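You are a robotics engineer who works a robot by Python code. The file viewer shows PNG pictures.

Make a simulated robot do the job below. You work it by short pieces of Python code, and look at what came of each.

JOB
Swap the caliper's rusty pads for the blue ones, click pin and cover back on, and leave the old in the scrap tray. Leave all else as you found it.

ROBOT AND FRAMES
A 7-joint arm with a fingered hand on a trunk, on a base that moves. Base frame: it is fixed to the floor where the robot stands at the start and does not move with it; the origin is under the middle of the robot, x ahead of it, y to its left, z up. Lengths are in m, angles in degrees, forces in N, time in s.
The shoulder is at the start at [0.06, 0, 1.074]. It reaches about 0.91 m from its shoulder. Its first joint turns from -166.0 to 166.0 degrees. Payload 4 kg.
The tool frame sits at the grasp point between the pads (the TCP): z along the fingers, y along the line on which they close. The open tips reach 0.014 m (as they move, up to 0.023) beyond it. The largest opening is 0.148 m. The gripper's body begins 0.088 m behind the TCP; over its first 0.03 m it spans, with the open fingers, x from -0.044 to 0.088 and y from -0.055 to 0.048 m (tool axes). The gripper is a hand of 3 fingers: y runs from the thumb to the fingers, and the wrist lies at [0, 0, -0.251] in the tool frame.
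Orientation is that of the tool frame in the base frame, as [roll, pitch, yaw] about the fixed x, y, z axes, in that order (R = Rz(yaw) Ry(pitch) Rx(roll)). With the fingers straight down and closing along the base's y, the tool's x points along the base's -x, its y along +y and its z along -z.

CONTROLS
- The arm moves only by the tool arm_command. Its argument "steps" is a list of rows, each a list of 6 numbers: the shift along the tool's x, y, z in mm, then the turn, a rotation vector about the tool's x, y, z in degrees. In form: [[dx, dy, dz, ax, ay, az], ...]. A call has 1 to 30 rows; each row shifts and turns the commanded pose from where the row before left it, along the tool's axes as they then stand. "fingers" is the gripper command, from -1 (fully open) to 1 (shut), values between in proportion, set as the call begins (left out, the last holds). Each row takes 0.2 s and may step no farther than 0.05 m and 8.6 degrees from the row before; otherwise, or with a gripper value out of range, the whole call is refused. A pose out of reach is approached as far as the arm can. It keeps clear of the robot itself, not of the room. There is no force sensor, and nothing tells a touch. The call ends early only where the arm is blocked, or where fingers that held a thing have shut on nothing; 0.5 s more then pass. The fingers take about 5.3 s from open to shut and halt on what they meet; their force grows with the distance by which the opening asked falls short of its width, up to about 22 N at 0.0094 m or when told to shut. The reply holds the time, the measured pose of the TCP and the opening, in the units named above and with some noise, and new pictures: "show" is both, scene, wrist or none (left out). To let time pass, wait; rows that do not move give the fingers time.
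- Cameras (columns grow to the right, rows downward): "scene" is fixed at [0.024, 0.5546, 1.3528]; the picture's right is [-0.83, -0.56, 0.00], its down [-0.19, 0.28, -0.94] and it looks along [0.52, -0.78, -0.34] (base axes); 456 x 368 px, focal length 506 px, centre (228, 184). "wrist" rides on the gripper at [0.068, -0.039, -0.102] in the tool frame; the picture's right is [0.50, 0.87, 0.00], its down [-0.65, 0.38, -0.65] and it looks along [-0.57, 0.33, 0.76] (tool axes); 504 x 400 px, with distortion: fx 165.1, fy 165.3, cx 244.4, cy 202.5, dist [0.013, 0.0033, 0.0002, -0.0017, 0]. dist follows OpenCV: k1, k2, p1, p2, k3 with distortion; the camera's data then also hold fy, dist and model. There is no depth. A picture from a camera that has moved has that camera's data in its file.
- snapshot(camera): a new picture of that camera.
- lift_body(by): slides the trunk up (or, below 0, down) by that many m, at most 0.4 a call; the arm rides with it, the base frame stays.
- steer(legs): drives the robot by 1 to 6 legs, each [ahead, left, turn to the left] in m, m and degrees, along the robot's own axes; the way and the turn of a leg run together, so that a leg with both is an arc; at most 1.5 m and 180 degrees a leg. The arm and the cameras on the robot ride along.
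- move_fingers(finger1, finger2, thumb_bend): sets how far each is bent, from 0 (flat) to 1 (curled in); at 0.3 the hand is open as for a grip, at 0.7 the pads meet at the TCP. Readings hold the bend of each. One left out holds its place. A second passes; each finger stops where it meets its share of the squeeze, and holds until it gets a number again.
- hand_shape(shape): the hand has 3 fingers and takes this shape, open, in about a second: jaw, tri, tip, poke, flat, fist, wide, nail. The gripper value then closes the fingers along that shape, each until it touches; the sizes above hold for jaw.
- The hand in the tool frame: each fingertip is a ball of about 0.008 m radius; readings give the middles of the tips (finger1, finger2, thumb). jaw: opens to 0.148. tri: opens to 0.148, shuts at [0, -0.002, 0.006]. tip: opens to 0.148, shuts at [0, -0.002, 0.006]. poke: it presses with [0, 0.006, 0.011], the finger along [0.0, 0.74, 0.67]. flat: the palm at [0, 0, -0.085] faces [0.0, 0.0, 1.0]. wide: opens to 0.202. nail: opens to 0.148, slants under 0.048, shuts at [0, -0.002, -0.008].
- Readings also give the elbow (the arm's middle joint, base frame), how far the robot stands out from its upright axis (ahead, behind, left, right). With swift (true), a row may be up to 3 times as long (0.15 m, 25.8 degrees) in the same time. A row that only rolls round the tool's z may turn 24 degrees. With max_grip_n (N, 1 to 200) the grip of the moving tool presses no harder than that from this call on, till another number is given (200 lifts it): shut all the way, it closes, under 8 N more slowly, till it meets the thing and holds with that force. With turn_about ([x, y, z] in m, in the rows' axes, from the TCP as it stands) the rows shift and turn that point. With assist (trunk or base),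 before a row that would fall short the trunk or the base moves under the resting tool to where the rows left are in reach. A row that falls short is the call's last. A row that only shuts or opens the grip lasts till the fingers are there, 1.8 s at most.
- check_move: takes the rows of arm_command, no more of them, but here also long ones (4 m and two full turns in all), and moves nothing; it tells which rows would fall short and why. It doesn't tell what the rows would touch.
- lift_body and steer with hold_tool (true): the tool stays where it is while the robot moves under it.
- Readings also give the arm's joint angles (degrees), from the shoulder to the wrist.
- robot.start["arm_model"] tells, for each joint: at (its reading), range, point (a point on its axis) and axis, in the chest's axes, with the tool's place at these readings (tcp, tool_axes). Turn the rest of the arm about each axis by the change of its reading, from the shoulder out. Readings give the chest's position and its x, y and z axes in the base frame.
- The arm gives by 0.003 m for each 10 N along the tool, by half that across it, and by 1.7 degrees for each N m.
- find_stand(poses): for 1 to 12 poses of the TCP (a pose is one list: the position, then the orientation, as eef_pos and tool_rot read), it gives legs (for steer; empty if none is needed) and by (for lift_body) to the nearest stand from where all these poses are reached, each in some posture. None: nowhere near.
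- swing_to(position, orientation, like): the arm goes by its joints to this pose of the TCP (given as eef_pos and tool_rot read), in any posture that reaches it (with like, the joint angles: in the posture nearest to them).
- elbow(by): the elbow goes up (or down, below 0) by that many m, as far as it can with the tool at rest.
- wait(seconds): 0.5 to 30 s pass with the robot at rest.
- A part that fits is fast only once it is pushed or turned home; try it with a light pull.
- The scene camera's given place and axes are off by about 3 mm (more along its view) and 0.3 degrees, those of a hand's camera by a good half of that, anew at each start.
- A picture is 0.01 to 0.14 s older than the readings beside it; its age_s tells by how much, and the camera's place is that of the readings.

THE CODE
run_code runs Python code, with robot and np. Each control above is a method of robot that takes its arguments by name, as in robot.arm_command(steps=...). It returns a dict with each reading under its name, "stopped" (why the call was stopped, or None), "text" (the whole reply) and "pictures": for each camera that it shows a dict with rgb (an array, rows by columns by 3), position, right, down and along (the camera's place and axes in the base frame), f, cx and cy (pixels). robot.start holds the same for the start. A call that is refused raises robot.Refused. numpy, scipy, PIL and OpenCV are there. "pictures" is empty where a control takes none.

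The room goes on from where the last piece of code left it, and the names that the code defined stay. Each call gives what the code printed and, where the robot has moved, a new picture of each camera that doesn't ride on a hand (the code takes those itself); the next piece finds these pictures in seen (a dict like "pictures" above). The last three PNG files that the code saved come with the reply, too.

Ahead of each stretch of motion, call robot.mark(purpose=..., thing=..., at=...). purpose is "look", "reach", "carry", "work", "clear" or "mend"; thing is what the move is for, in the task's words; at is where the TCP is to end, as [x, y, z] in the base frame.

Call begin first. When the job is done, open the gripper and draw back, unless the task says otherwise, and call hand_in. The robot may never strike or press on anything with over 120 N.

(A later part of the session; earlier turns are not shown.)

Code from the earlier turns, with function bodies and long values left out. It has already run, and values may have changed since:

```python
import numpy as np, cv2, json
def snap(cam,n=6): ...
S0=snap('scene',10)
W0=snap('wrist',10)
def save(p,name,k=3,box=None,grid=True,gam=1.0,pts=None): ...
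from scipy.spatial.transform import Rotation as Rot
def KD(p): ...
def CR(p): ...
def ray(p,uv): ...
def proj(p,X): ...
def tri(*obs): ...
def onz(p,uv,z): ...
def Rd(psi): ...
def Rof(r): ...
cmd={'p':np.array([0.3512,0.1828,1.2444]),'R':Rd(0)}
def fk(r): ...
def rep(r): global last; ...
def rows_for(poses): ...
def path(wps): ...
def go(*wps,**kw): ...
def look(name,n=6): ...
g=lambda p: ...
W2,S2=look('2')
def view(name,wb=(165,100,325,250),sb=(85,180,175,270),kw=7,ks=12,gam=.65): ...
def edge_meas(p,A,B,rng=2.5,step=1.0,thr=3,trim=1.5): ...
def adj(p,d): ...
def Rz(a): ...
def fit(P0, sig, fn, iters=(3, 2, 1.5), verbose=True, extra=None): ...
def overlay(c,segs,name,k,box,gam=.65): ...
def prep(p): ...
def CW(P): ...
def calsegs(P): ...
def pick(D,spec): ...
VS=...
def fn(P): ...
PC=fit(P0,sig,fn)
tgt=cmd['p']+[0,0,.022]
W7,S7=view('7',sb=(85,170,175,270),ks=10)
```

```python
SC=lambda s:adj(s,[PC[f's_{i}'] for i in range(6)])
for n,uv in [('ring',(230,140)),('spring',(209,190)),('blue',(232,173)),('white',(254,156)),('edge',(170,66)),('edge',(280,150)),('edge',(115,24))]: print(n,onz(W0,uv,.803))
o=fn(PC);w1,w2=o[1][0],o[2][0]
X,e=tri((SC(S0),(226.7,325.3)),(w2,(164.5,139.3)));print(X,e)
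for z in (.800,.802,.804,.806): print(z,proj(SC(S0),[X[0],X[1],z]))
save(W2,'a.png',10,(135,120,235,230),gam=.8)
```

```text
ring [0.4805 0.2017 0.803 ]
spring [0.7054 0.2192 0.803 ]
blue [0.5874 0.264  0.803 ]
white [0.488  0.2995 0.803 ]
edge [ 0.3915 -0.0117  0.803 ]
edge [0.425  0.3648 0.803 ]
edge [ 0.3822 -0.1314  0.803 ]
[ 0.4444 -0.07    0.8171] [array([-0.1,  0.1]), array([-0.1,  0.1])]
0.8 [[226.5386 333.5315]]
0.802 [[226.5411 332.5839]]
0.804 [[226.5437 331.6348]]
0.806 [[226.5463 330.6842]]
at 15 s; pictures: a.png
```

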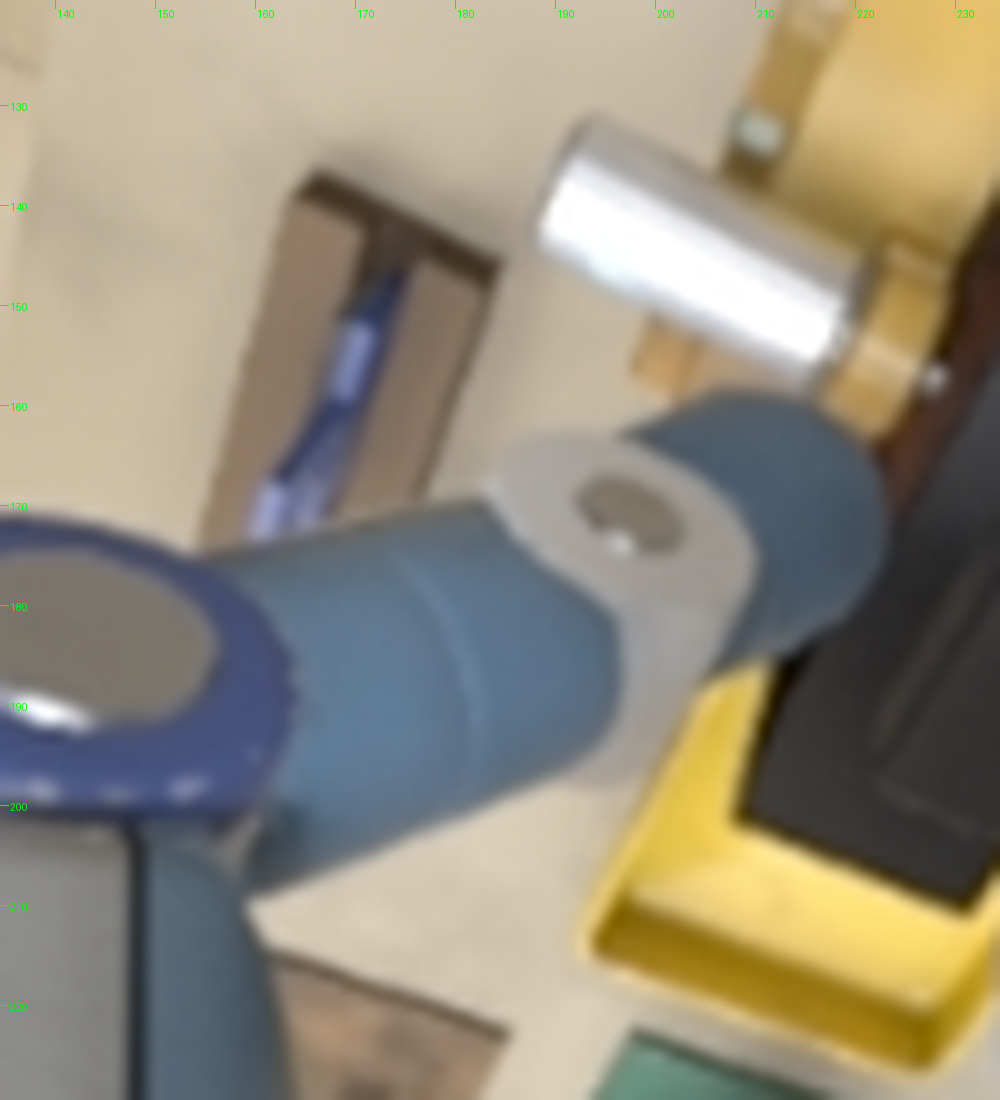

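```python
def curve(pts,Rs=None,step=.03,last_step=None):
    # rounded polyline from the commanded pose
    P=np.array([cmd['p']]+[np.array(p,float) for p in pts])
    for _ in range(3):
        Q=[P[0]]
        for i in range(len(P)-1):
            d=P[i+1]-P[i];L=np.linalg.norm(d);f=min(.25,.02/max(L,1e-9))
            if i>0:Q.append(P[i]+f*d)
            if i<len(P)-2:Q.append(P[i+1]-f*d)
        Q.append(P[-1]);P=np.array(Q)
    s=np.r_[0,np.cumsum(np.linalg.norm(np.diff(P,axis=0),axis=1))]
    return P,s
def flow(pts,psi=None,step=.03,turn=(0,1),R=None):
    P,s=curve(pts);R0=cmd['R']
    if psi is not None: ang=abs(psi);Rf=lambda u:Rz(psi*u)@R0
    elif R is not None:
        rv=Rot.from_matrix(R0.T@R).as_rotvec();ang=np.degrees(np.linalg.norm(rv));Rf=lambda u:R0@Rot.from_rotvec(rv*u).as_matrix()
    else: ang=0;Rf=lambda u:R0
    u=np.linspace(0,1,400);w=np.clip((u-turn[0])/(turn[1]-turn[0]),0,1)
    c=np.r_[0,np.cumsum(np.maximum(np.diff(u)*s[-1]/step,np.diff(w)*ang/8.2))]
    n=int(np.ceil(c[-1]));out=[]
    for i in range(1,n+1):
        ui=np.interp(c[-1]*i/n,c,u);out.append((np.array([np.interp(ui*s[-1],s,P[:,j]) for j in range(3)]),Rf(np.interp(ui,u,w)),.05))
    return out
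tgt=[0.452,0.115,0.866]
robot.mark(purpose='carry',thing='cover',at=tgt)
wp=flow([[.56,.038,1.082],[.47,.10,1.082],[.452,.115,1.03],[.452,.115,.885]])+[(tgt,None,.007)]
print(robot.check_move(steps=rows_for(path(wp)))['text'])
go(*wp)
W8,S8=view('8',wb=(130,60,360,260),kw=5,sb=(130,270,260,368),ks=9)
```

```text
every row is in reach
fingertips at the last pose, as now bent (base frame): [[0.46, 0.124, 0.859], [0.458, 0.104, 0.859], [0.435, 0.116, 0.859]]
t 18.0 stop None pos [0.4523, 0.1148, 0.8671] rot [179.9, 0.1, 85.0] err mm [ 0.3 -0.2  1.1] fk [-1.5  0.6  1. ] gap 0.0111 bend [0.67, 0.67, 0.67]
   tips [[9.7, 7.0, 8.4], [-9.4, 7.6, 7.7], [0.0, -17.0, 8.6]] q [-34.7, 29.0, -21.9, 116.4, 17.0, 37.6, 6.7] chest [-0.0008, 0.0009, 1.0743]
   extra {"joints allow a turn about the tool's z of": [200.0, -250.0]}
cam in cmd tool [  68.3  -39.9 -103.6]
at 18 s; pictures: scene, a.png, b.png
```

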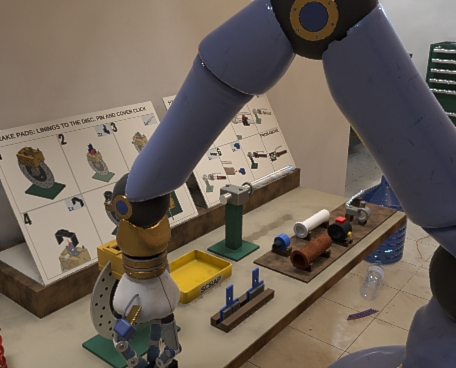

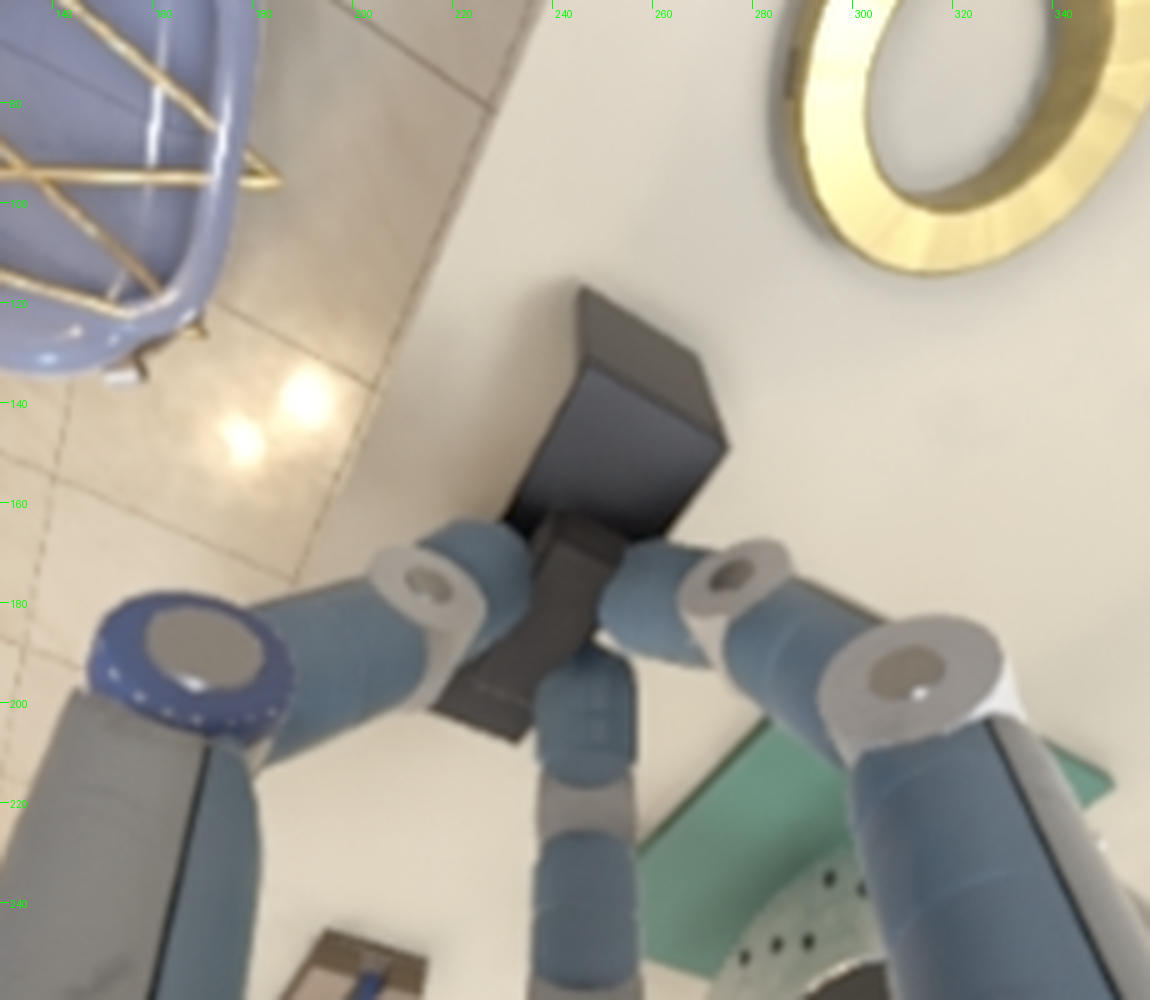

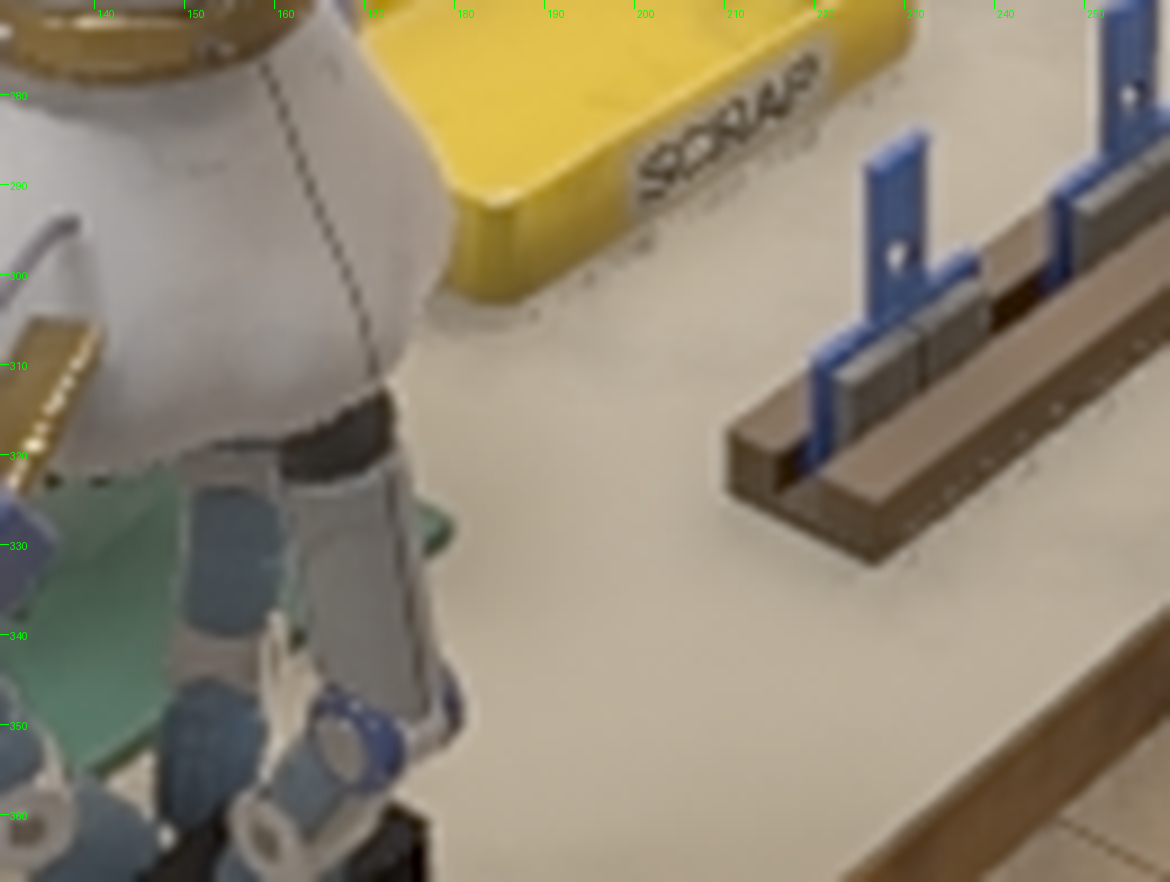

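```python
tgt=[0.452,0.115,0.8595]
robot.mark(purpose='carry',thing='cover',at=tgt)
go((tgt,None,.003))
W9,S9=view('9',wb=(130,60,360,260),kw=5,sb=(100,200,200,368),ks=6)
def shift(a,b,box):
    x0,y0,x1,y1=box;A=g(a);B=g(b)
    M=np.eye(2,3,dtype=np.float32);M[0,2]=x0;M[1,2]=y0
    r=cv2.matchTemplate(B,A[y0:y1,x0:x1],cv2.TM_CCOEFF_NORMED);M[0,2],M[1,2]=cv2.minMaxLoc(r)[3]
    c,M=cv2.findTransformECC(A[y0:y1,x0:x1].copy(),B,M,cv2.MOTION_TRANSLATION,(3,100,1e-6),None,1)
    return np.array([M[0,2]-x0,M[1,2]-y0]),round(c,3)
print(shift(S8,S9,(118,300,150,340)),proj(S9,W8['position']-[0,0,.0065])-proj(S9,W8['position']))
```

```text
t 19.1 stop None pos [0.4526, 0.1146, 0.8588] rot [179.9, 0.1, 84.9] err mm [ 0.6 -0.4 -0.7] fk [-0.4  1.1  0.8] gap 0.0111 bend [0.67, 0.67, 0.67]
   tips [[9.7, 7.0, 8.4], [-8.6, 6.5, 7.8], [0.0, -17.0, 8.6]] q [-34.3, 29.9, -21.4, 116.4, 17.5, 36.6, 6.3] chest [-0.0007, 0.0009, 1.0743]
   extra {"joints allow a turn about the tool's z of": [200.0, -250.0]}
cam in cmd tool [  68.5  -38.2 -102.8]
(array([0.358, 4.485], dtype=float32), 0.968) [[0.3478 4.4195]]
at 19 s; pictures: scene, a.png, b.png
```

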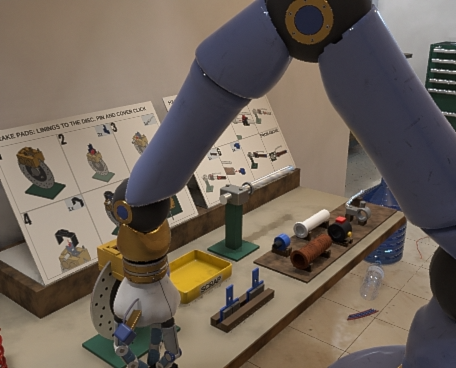

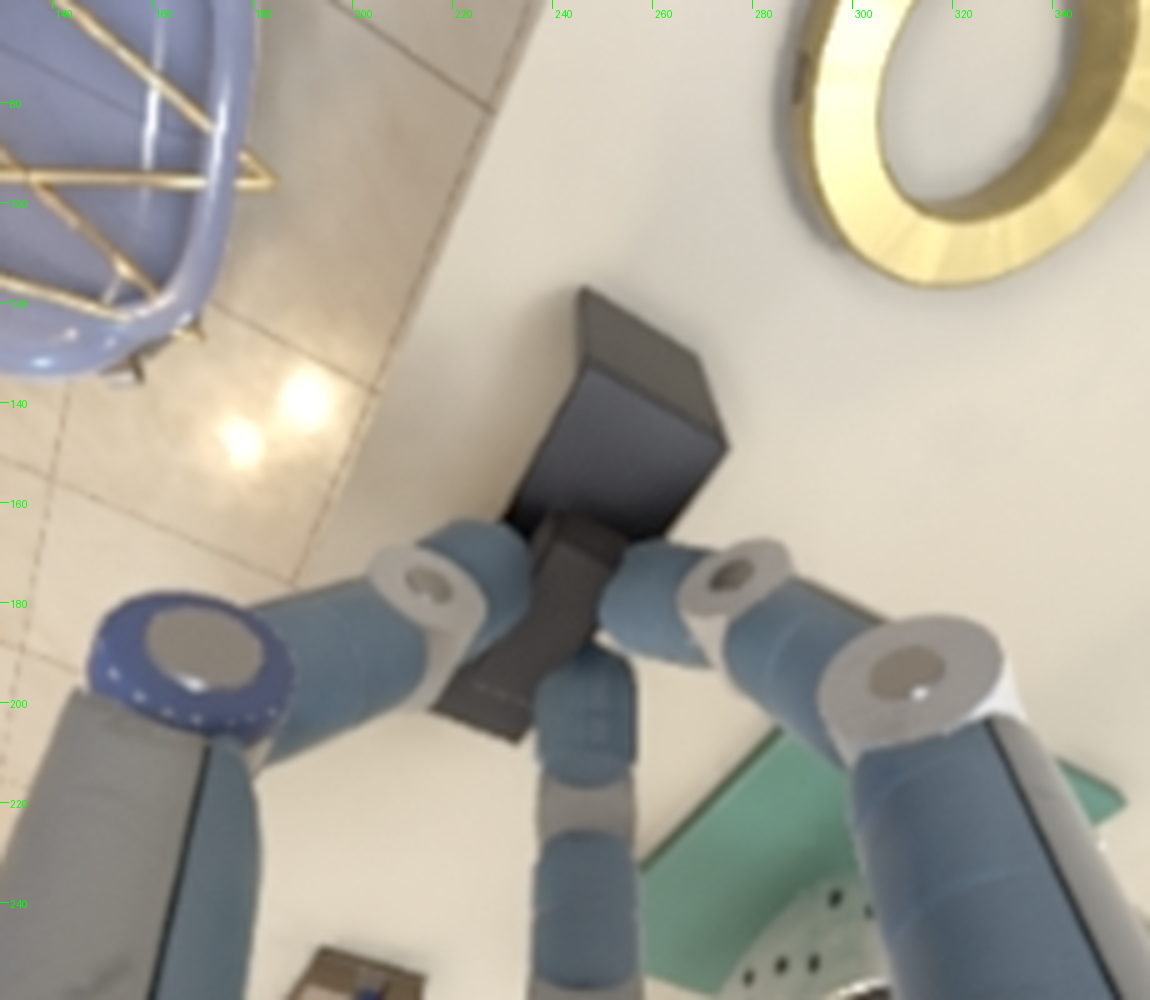

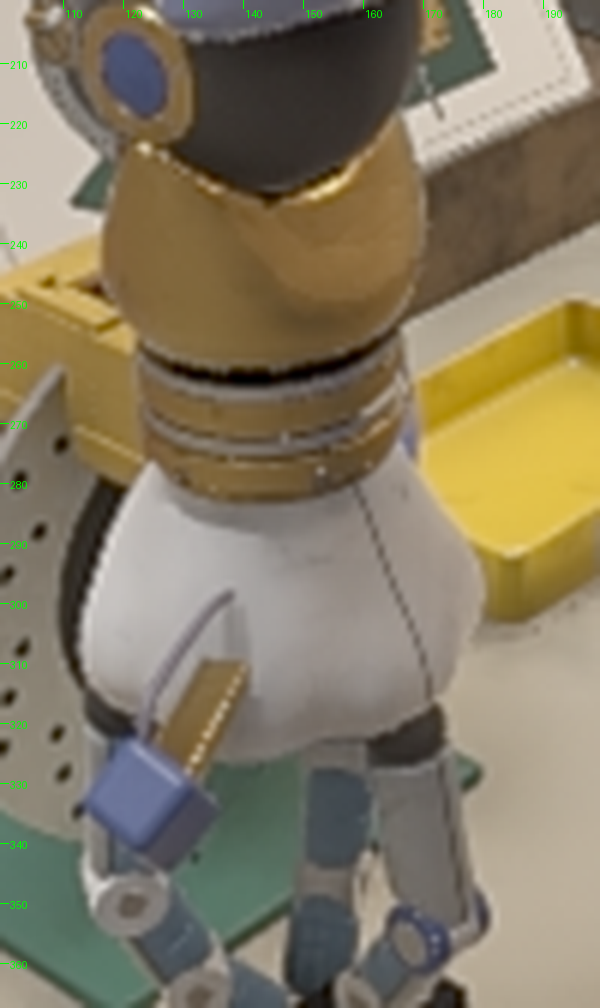

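```python
tgt=[0.452,0.115,0.857]
robot.mark(purpose='carry',thing='cover',at=tgt)
go((tgt,None,.003))
W10,S10=look('10')
print(shift(S9,S10,(118,304,150,344)),proj(S9,W8['position']-[0,0,.0025])-proj(S9,W8['position']))
print(shift(W9,W10,(238,112,280,160)))
```

```text
t 19.7 stop None pos [0.4515, 0.1148, 0.8589] rot [179.8, 0.1, 84.9] err mm [-0.5 -0.2  1.9] fk [-0.3  1.   2.1] gap 0.0126 bend [0.67, 0.67, 0.66]
   tips [[9.8, 7.0, 6.4], [-10.3, 8.4, 7.0], [0.9, -18.4, 8.6]] q [-34.3, 30.1, -21.4, 116.4, 17.6, 36.4, 6.3] chest [-0.0009, 0.0009, 1.0743]
   extra {"joints allow a turn about the tool's z of": [200.0, -250.0]}
(array([0.0676, 0.4509], dtype=float32), 0.991) [[0.134  1.7035]]
(array([-0.0739,  0.1758], dtype=float32), 0.999)
at 20 s; pictures: scene
```

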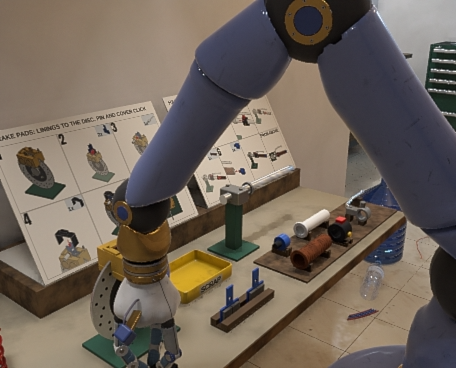

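```python
COVER_TAB=dict(cmd)
robot.mark(purpose='clear',thing='cover',at=[0.452,0.115,0.90])
rep(robot.move_fingers(finger1=0.625,finger2=0.625,thumb_bend=0.605))
W11,S11=look('11')
print(shift(W10,W11,(238,112,280,155)))
save(W11,'c.png',5,(130,60,360,260),gam=.65)
if np.abs(shift(W10,W11,(238,112,280,155))[0]).max()<4:
    T=CW(PC);tgt=T(-41,0,62)
    robot.mark(purpose='reach',thing='pin',at=list(map(float,tgt)))
    go(*flow([[.452,.115,1.03],[.48,.085,1.055],tgt],R=Rd(-95.1)),fingers=0.42)
    W12,S12=view('12',wb=(215,90,335,220),kw=9,sb=(85,180,185,280),ks=11)
```

```text
t 20.8 stop None pos [0.4519, 0.1155, 0.8582] rot [179.8, 0.1, 84.9] err mm [-0.1  0.5  1.2] fk [-0.7  0.1  0.8] gap 0.0277 bend [0.62, 0.62, 0.6]
   tips [[20.1, 11.4, 5.4], [-20.1, 11.9, 6.6], [-0.5, -26.6, 5.5]] q [-34.1, 30.2, -21.3, 116.5, 17.7, 36.3, 6.2] chest [-0.0007, 0.0009, 1.0743]
(array([-6.5605, -3.3749], dtype=float32), 0.963)
at 21 s; pictures: scene, c.png
```

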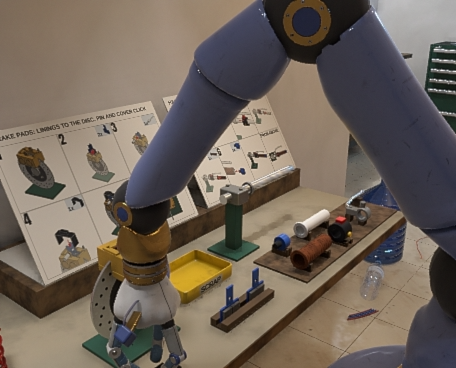

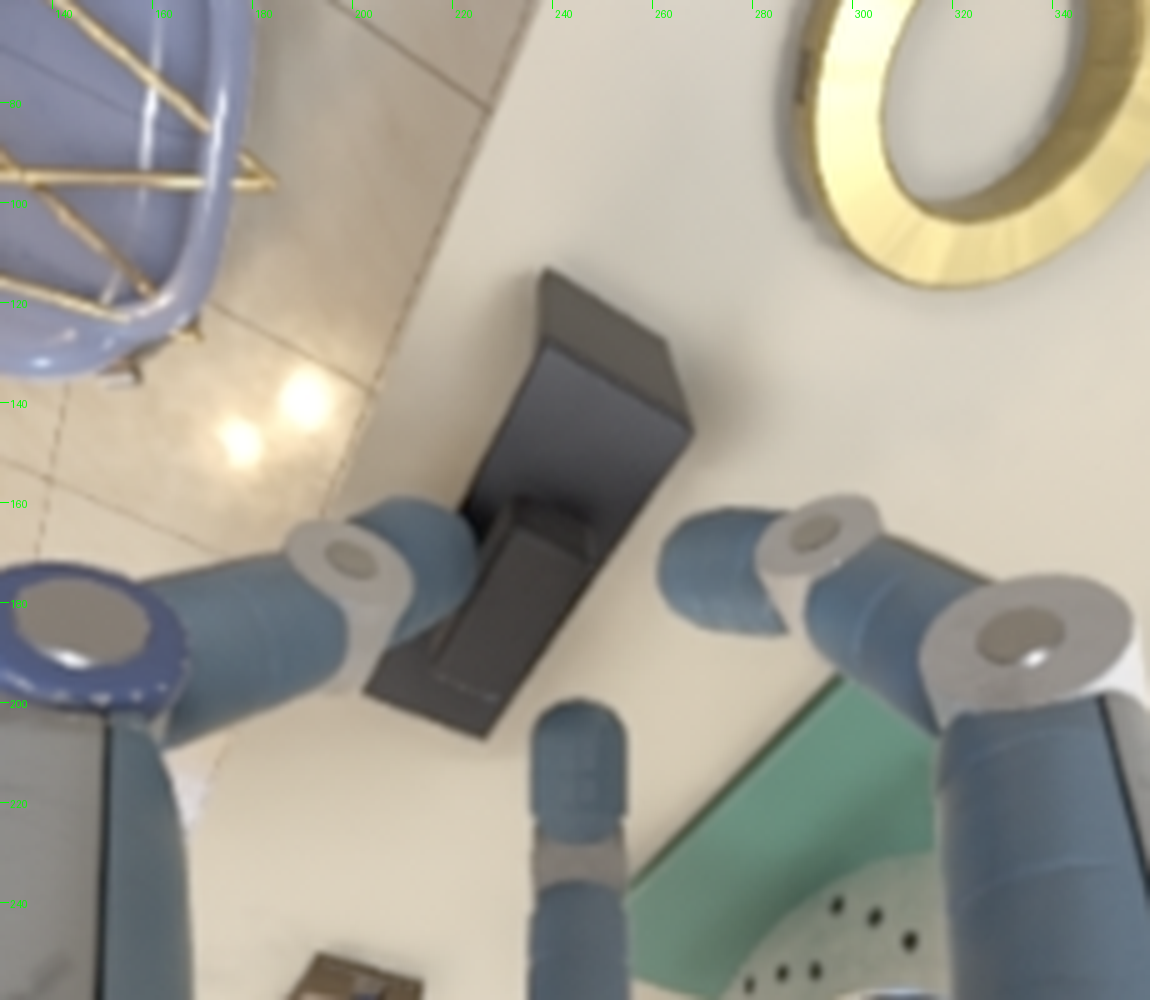

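```python
T=CW(PC);tgt=T(-41,0,62)
robot.mark(purpose='reach',thing='pin',at=list(map(float,tgt)))
go(*flow([[.452,.115,1.03],[.48,.085,1.055],tgt],R=Rd(-95.1)),fingers=0.5)
W12,S12=view('12',wb=(215,90,335,220),kw=9,sb=(85,180,185,280),ks=11)
save(W12,'c.png',3)
```

```text
t 23.3 stop None pos [0.5225, 0.0392, 1.0496] rot [180.0, 0.0, 85.0] err mm [0.5 0.4 0. ] fk [-1.1 -0.8  0.1] gap 0.037 bend [0.6, 0.6, 0.6]
   tips [[23.3, 12.1, 6.3], [-22.9, 12.9, 6.8], [-0.5, -26.6, 5.5]] q [-26.2, 21.6, -28.2, 90.8, 10.6, 70.3, 1.1] chest [-0.0009, 0.0009, 1.0743]
   extra {"joints allow a turn about the tool's z of": [210.0, -180.0]}
cam in cmd tool [  65.7  -39.  -102.1]
at 23 s; pictures: scene, a.png, b.png, c.png
```

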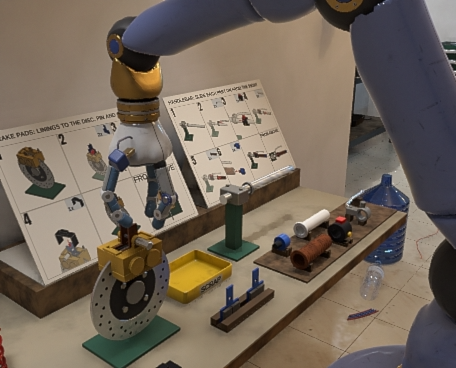

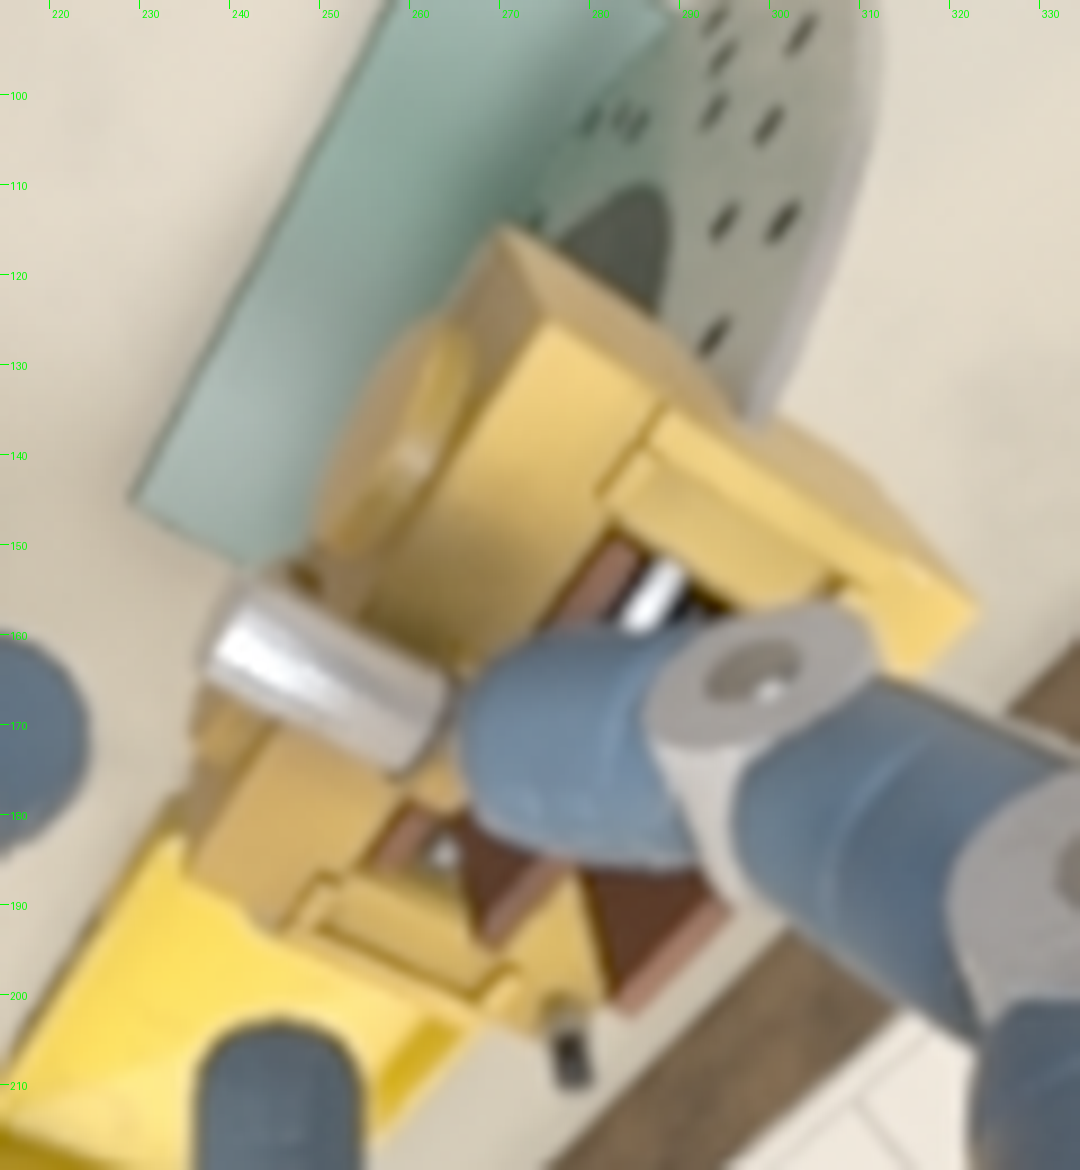

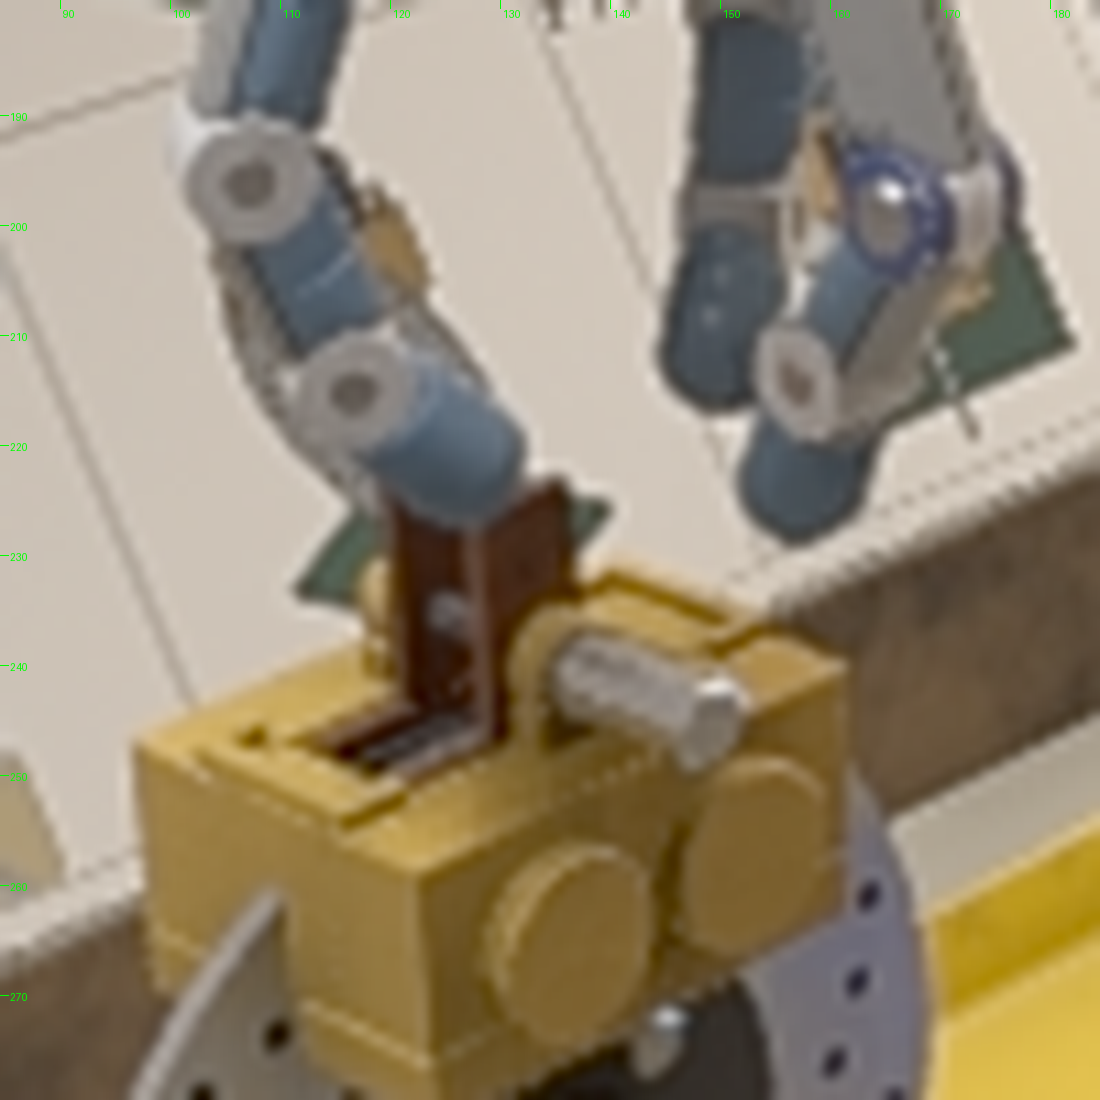

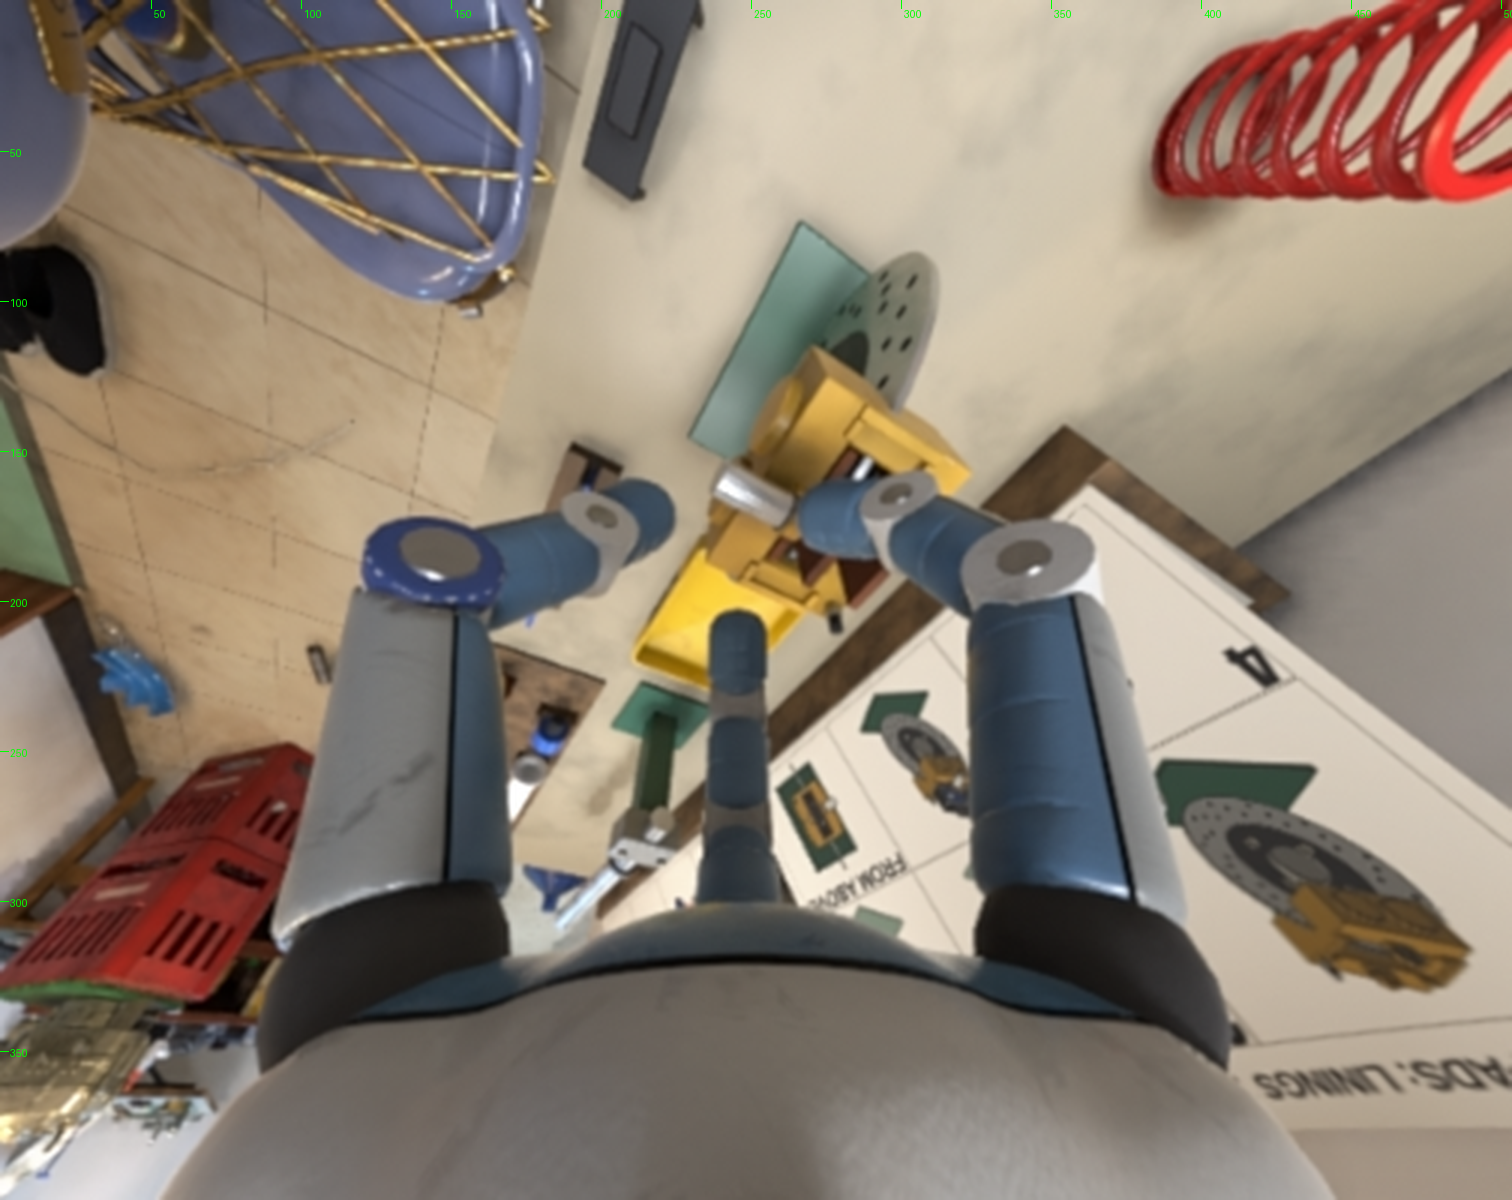

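```python
def cyl(c,A,B,r):
    d=(B-A)/np.linalg.norm(B-A);v=(A+B)/2-c['position'];n=np.cross(d,v);n/=np.linalg.norm(n);return (A+r*n,B+r*n),(A-r*n,B-r*n)
def cal2(P,c):
    D=calsegs(P);T=CW(P)
    D['p1'],D['p2']=cyl(c,T(-47,P['pv'],P['pz']),T(-24,P['pv'],P['pz']),P['pr']*1e-3)
    D['pe']=(T(P['pe'],P['pv']+5,P['pz']+3.3),T(P['pe'],P['pv'],P['pz']+6));D['pi']=(T(P['pi'],P['pv']+5,P['pz']+3.3),T(P['pi'],P['pv'],P['pz']+6))
    wu,wv=P['wu'],P['wv']
    D['wN']=(T(-wu,wv,0),T(-wu,-wv,0));D['wF']=(T(wu,wv,0),T(wu,-wv,0));D['wL']=(T(-wu,wv,0),T(wu,wv,0));D['wR']=(T(-wu,-wv,0),T(wu,-wv,0))
    tw,tz,th=P['tw'],P['tz'],P['th']/2
    for n,u in(('n',P['un']),('f',P['uf'])):
        D[n+'F']=(T(u+th,tw,tz),T(u+th,-tw,tz));D[n+'N']=(T(u-th,tw,tz),T(u-th,-tw,tz))
        D[n+'NR']=(T(u-th,-tw,tz),T(u-th,-tw,2));D[n+'FL']=(T(u+th,tw,tz),T(u+th,tw,2));D[n+'NL']=(T(u-th,tw,tz),T(u-th,tw,2))
    return D
VS2=dict(VS)
VS2['s']=(S0,VS['s'][1]+' p1 p2')
for k in('w1','w2','w4'):VS2[k]=(VS[k][0],VS[k][1]+' p1 p2 pe wN:0:.25')
VS2['s7']=(prep(S7),'fF fFL:0:.4 nNR:0:.4 nFL nF:.4:1 wL:.3:.8 wF:0:.3')
VS2['w12']=(prep(W12),'bN:0:.4 bN:.8:1 bF:0:.1 bL:0:.25 bR:0:.25 bNL bFL gN gL:0:.3 gR:0:.3 p1 p2 pe pi wN:0:.25 wN:.8:1 wL:0:.7 nF:.2:1 fF nNR:0:.6 fNR:0:.7')
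P0=dict(PC,pv=0,pz=12.3,pr=6,pe=-48,pi=-22,wu=12.5,wv=26.5,tw=9,tz=35,th=3,un=-10,uf=10)
sig={k:3 for k in P0}
for v in list(VS)+['w12']:
    for i in range(6): P0[f'{v}_{i}']=0;sig[f'{v}_{i}']=([2.5,.25] if v=='s' else [1,.15])[i//3]
def fn2(P):
    o=[]
    for v,(c,sp) in VS2.items():
        v='s' if v[0]=='s' else v;c=adj(c,[P[f'{v}_{i}'] for i in range(6)]);o.append((c,pick(cal2(P,c),sp)))
    return o
PC2=fit(P0,sig,fn2,iters=(3,2,1.5,1.2))
o=fn2(PC2);overlay(*o[-2],'a.png',12,(85,200,175,290));overlay(*o[-1],'b.png',9,(215,90,335,220))
for (c,_) in o:
    if 'dist' in c: print((c['cmd']['R'].T@(c['position']-c['cmd']['p'])*1e3).round(1))
```

```text
x=562.65(0.56) y=35.10(0.61) z=987.85(0.83) yaw=-5.11(0.09) ca=12.52(0.07) cb=35.34(0.15) ch=42.26(0.21) bu=31.60(0.13) bv=40.55(0.17) ra=6.39(0.25) rb=14.91(0.10) rh=53.34(0.24) g0=-41.24(0.27) g1=58.95(0.38) gv=70.04(0.31) gz=-179.97(0.81) s_0=0.87(2.09) s_1=1.71(2.01) s_2=1.06(1.79) s_3=-0.06(0.10) s_4=0.21(0.10) s_5=-0.09(0.13) w1_0=0.45(0.53) w1_1=-0.13(0.52) w1_2=-0.88(0.54) w1_3=-0.10(0.06) w1_4=0.05(0.07) w1_5=-0.10(0.10) w2_0=-1.13(0.52) w2_1=-0.47(0.51) w2_2=2.13(0.51) w2_3=0.07(0.06) w2_4=0.08(0.07) w2_5=0.29(0.10) w4_0=-0.20(0.52) w4_1=0.35(0.51) w4_2=0.03(0.51) w4_3=0.05(0.06) w4_4=0.13(0.07) w4_5=-0.01(0.10) pv=0.45(0.17) pz=12.49(0.33) pr=5.92(0.05) pe=-47.10(0.21) pi=-22.35(0.24) wu=13.16(0.09) wv=27.24(0.20) tw=8.87(0.32) tz=36.07(0.37) th=3.02(0.60) un=-9.18(0.17) uf=9.40(0.20) w12_0=0.76(0.54) w12_1=-0.02(0.53) w12_2=-1.48(0.54) w12_3=0.10(0.06) w12_4=0.10(0.08) w12_5=-0.06(0.10)
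rms px [0.21, 0.13, 0.12, 0.13, 0.21, 0.14]
[  68.1  -38.6 -103.5]
[  67.9  -39.6 -102.7]
[  68.2  -38.8 -102.9]
[  65.8  -38.3 -100.6]
at 23 s; pictures: a.png, b.png
```

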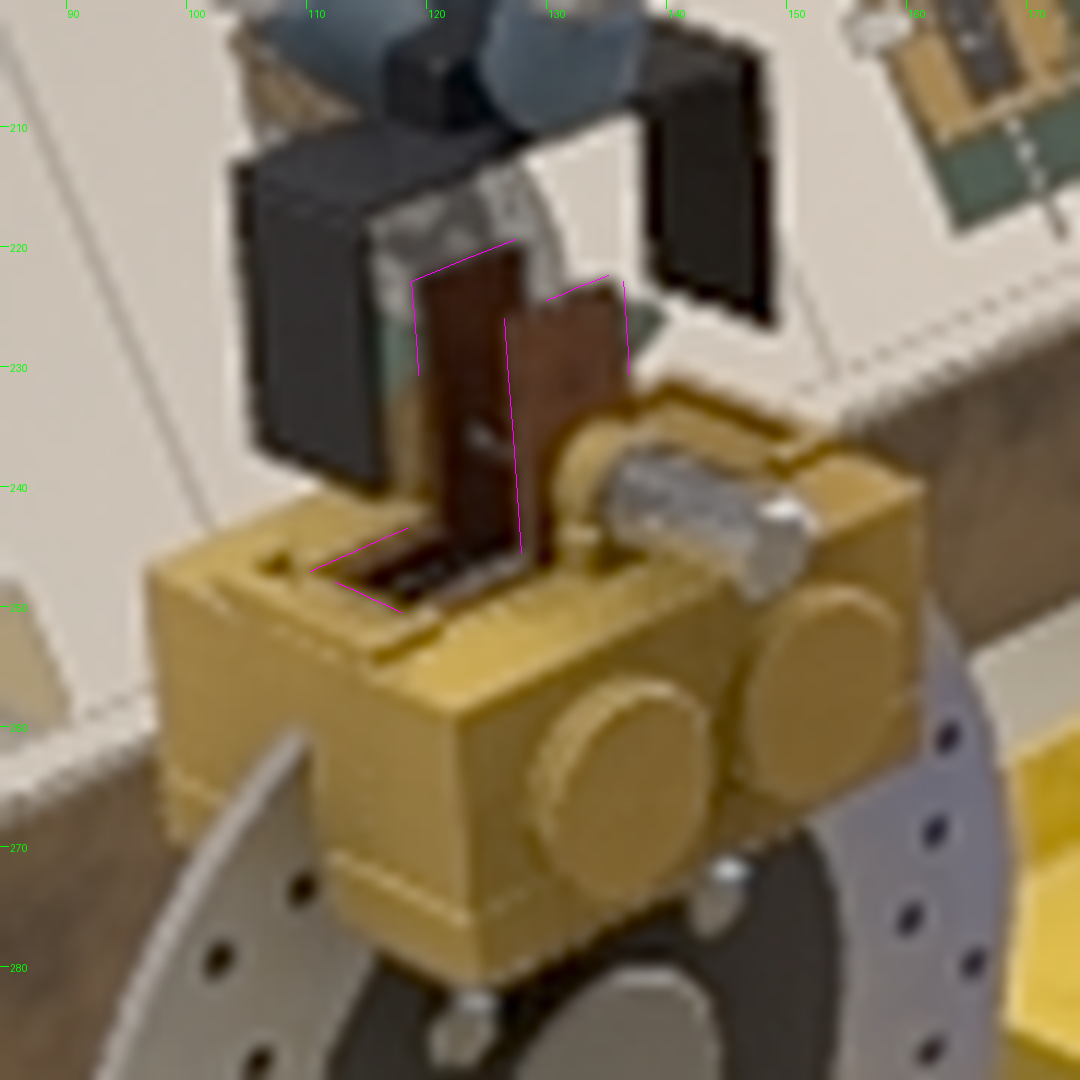

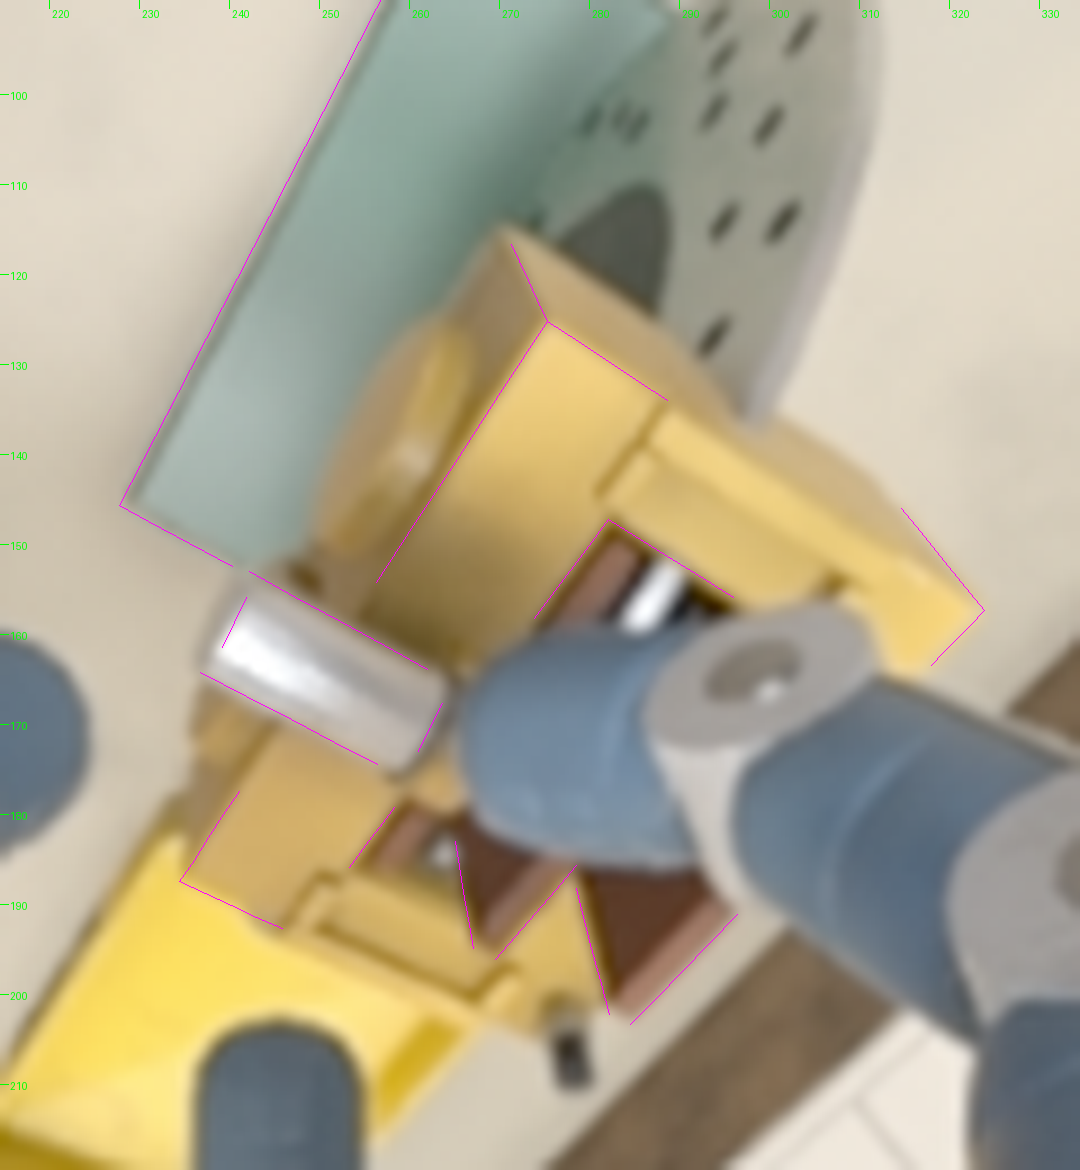

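```python
PC=PC2;T=CW(PC);YAW=PC['yaw'];RC=Rz(YAW)
MOUNT=np.array([68,-39,-102.4])*1e-3
CAMR=np.array([[.5,.866,0],[-.6547,.378,-.6547],[-.567,.3273,.7559]]);u_,_,v_=np.linalg.svd(CAMR);CAMR=u_@v_
def toC(X): return (np.array(X)-T(0,0,0))@RC*1e3
def locate(w,spec,box=None,name='a.png',k=7):
    prep(w);P0=dict(PC,**{f'c{i}':0 for i in range(6)});sig={f'c{i}':[1,.12][i//3] for i in range(6)}
    def f(P):
        c=adj(w,[P[f'c{i}'] for i in range(6)]);return [(c,pick(cal2(P,c),spec))]
    P=fit(P0,sig,f,iters=(2.5,1.5,1.2));c,sg=f(P)[0]
    R=CR(c).T@CAMR;c['R']=R;c['tcp']=c['position']-R@MOUNT
    print('tcp in caliper',toC(c['tcp']).round(2),'cmd',toC(w['cmd']['p']).round(2),'rot err',np.degrees(Rot.from_matrix(R@w['cmd']['R'].T).as_rotvec()).round(2))
    if box: overlay(c,sg,name,k,box)
    return c
tgt=T(-40.7,0.2,20.2)
robot.mark(purpose='reach',thing='pin',at=list(map(float,tgt)))
go((T(-40.7,.2,26),None,.01),(tgt,None,.003),fingers=0.62)
W13,S13=view('13',sb=(95,190,185,280))
c13=locate(W13,'bN:0:.3 bF:0:.1 bL:0:.25 bNL bFL gN gL:0:.3 p1 p2 wN:0:.15 wL:0:.7',(200,80,350,250))
```

```text
t 24.7 stop None pos [0.5214, 0.0378, 1.0085] rot [179.8, 0.1, 84.9] err mm [-0.7 -1.1  0.5] fk [-1.1 -0.9  1.3] gap 0.0285 bend [0.63, 0.62, 0.62]
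   tips [[19.0, 10.8, 5.5], [-18.5, 10.7, 5.2], [0.6, -21.7, 6.4]] q [-27.6, 24.0, -29.9, 95.4, 13.0, 63.9, -0.7] chest [-0.0008, 0.0009, 1.0745]
   extra {"joints allow a turn about the tool's z of": [210.0, -190.0]}
cam in cmd tool [  65.6  -39.9 -101.6]
c0=0.04(0.25) c1=0.54(0.24) c2=1.70(0.23) c3=0.12(0.06) c4=-0.01(0.07) c5=-0.01(0.08)
rms px [0.17]
tcp in caliper [-41.37  -1.52  21.06] cmd [-40.7   0.2  20.2] rot err [ 0.07 -0.15  0.  ]
at 25 s; pictures: scene, b.png, a.png
```

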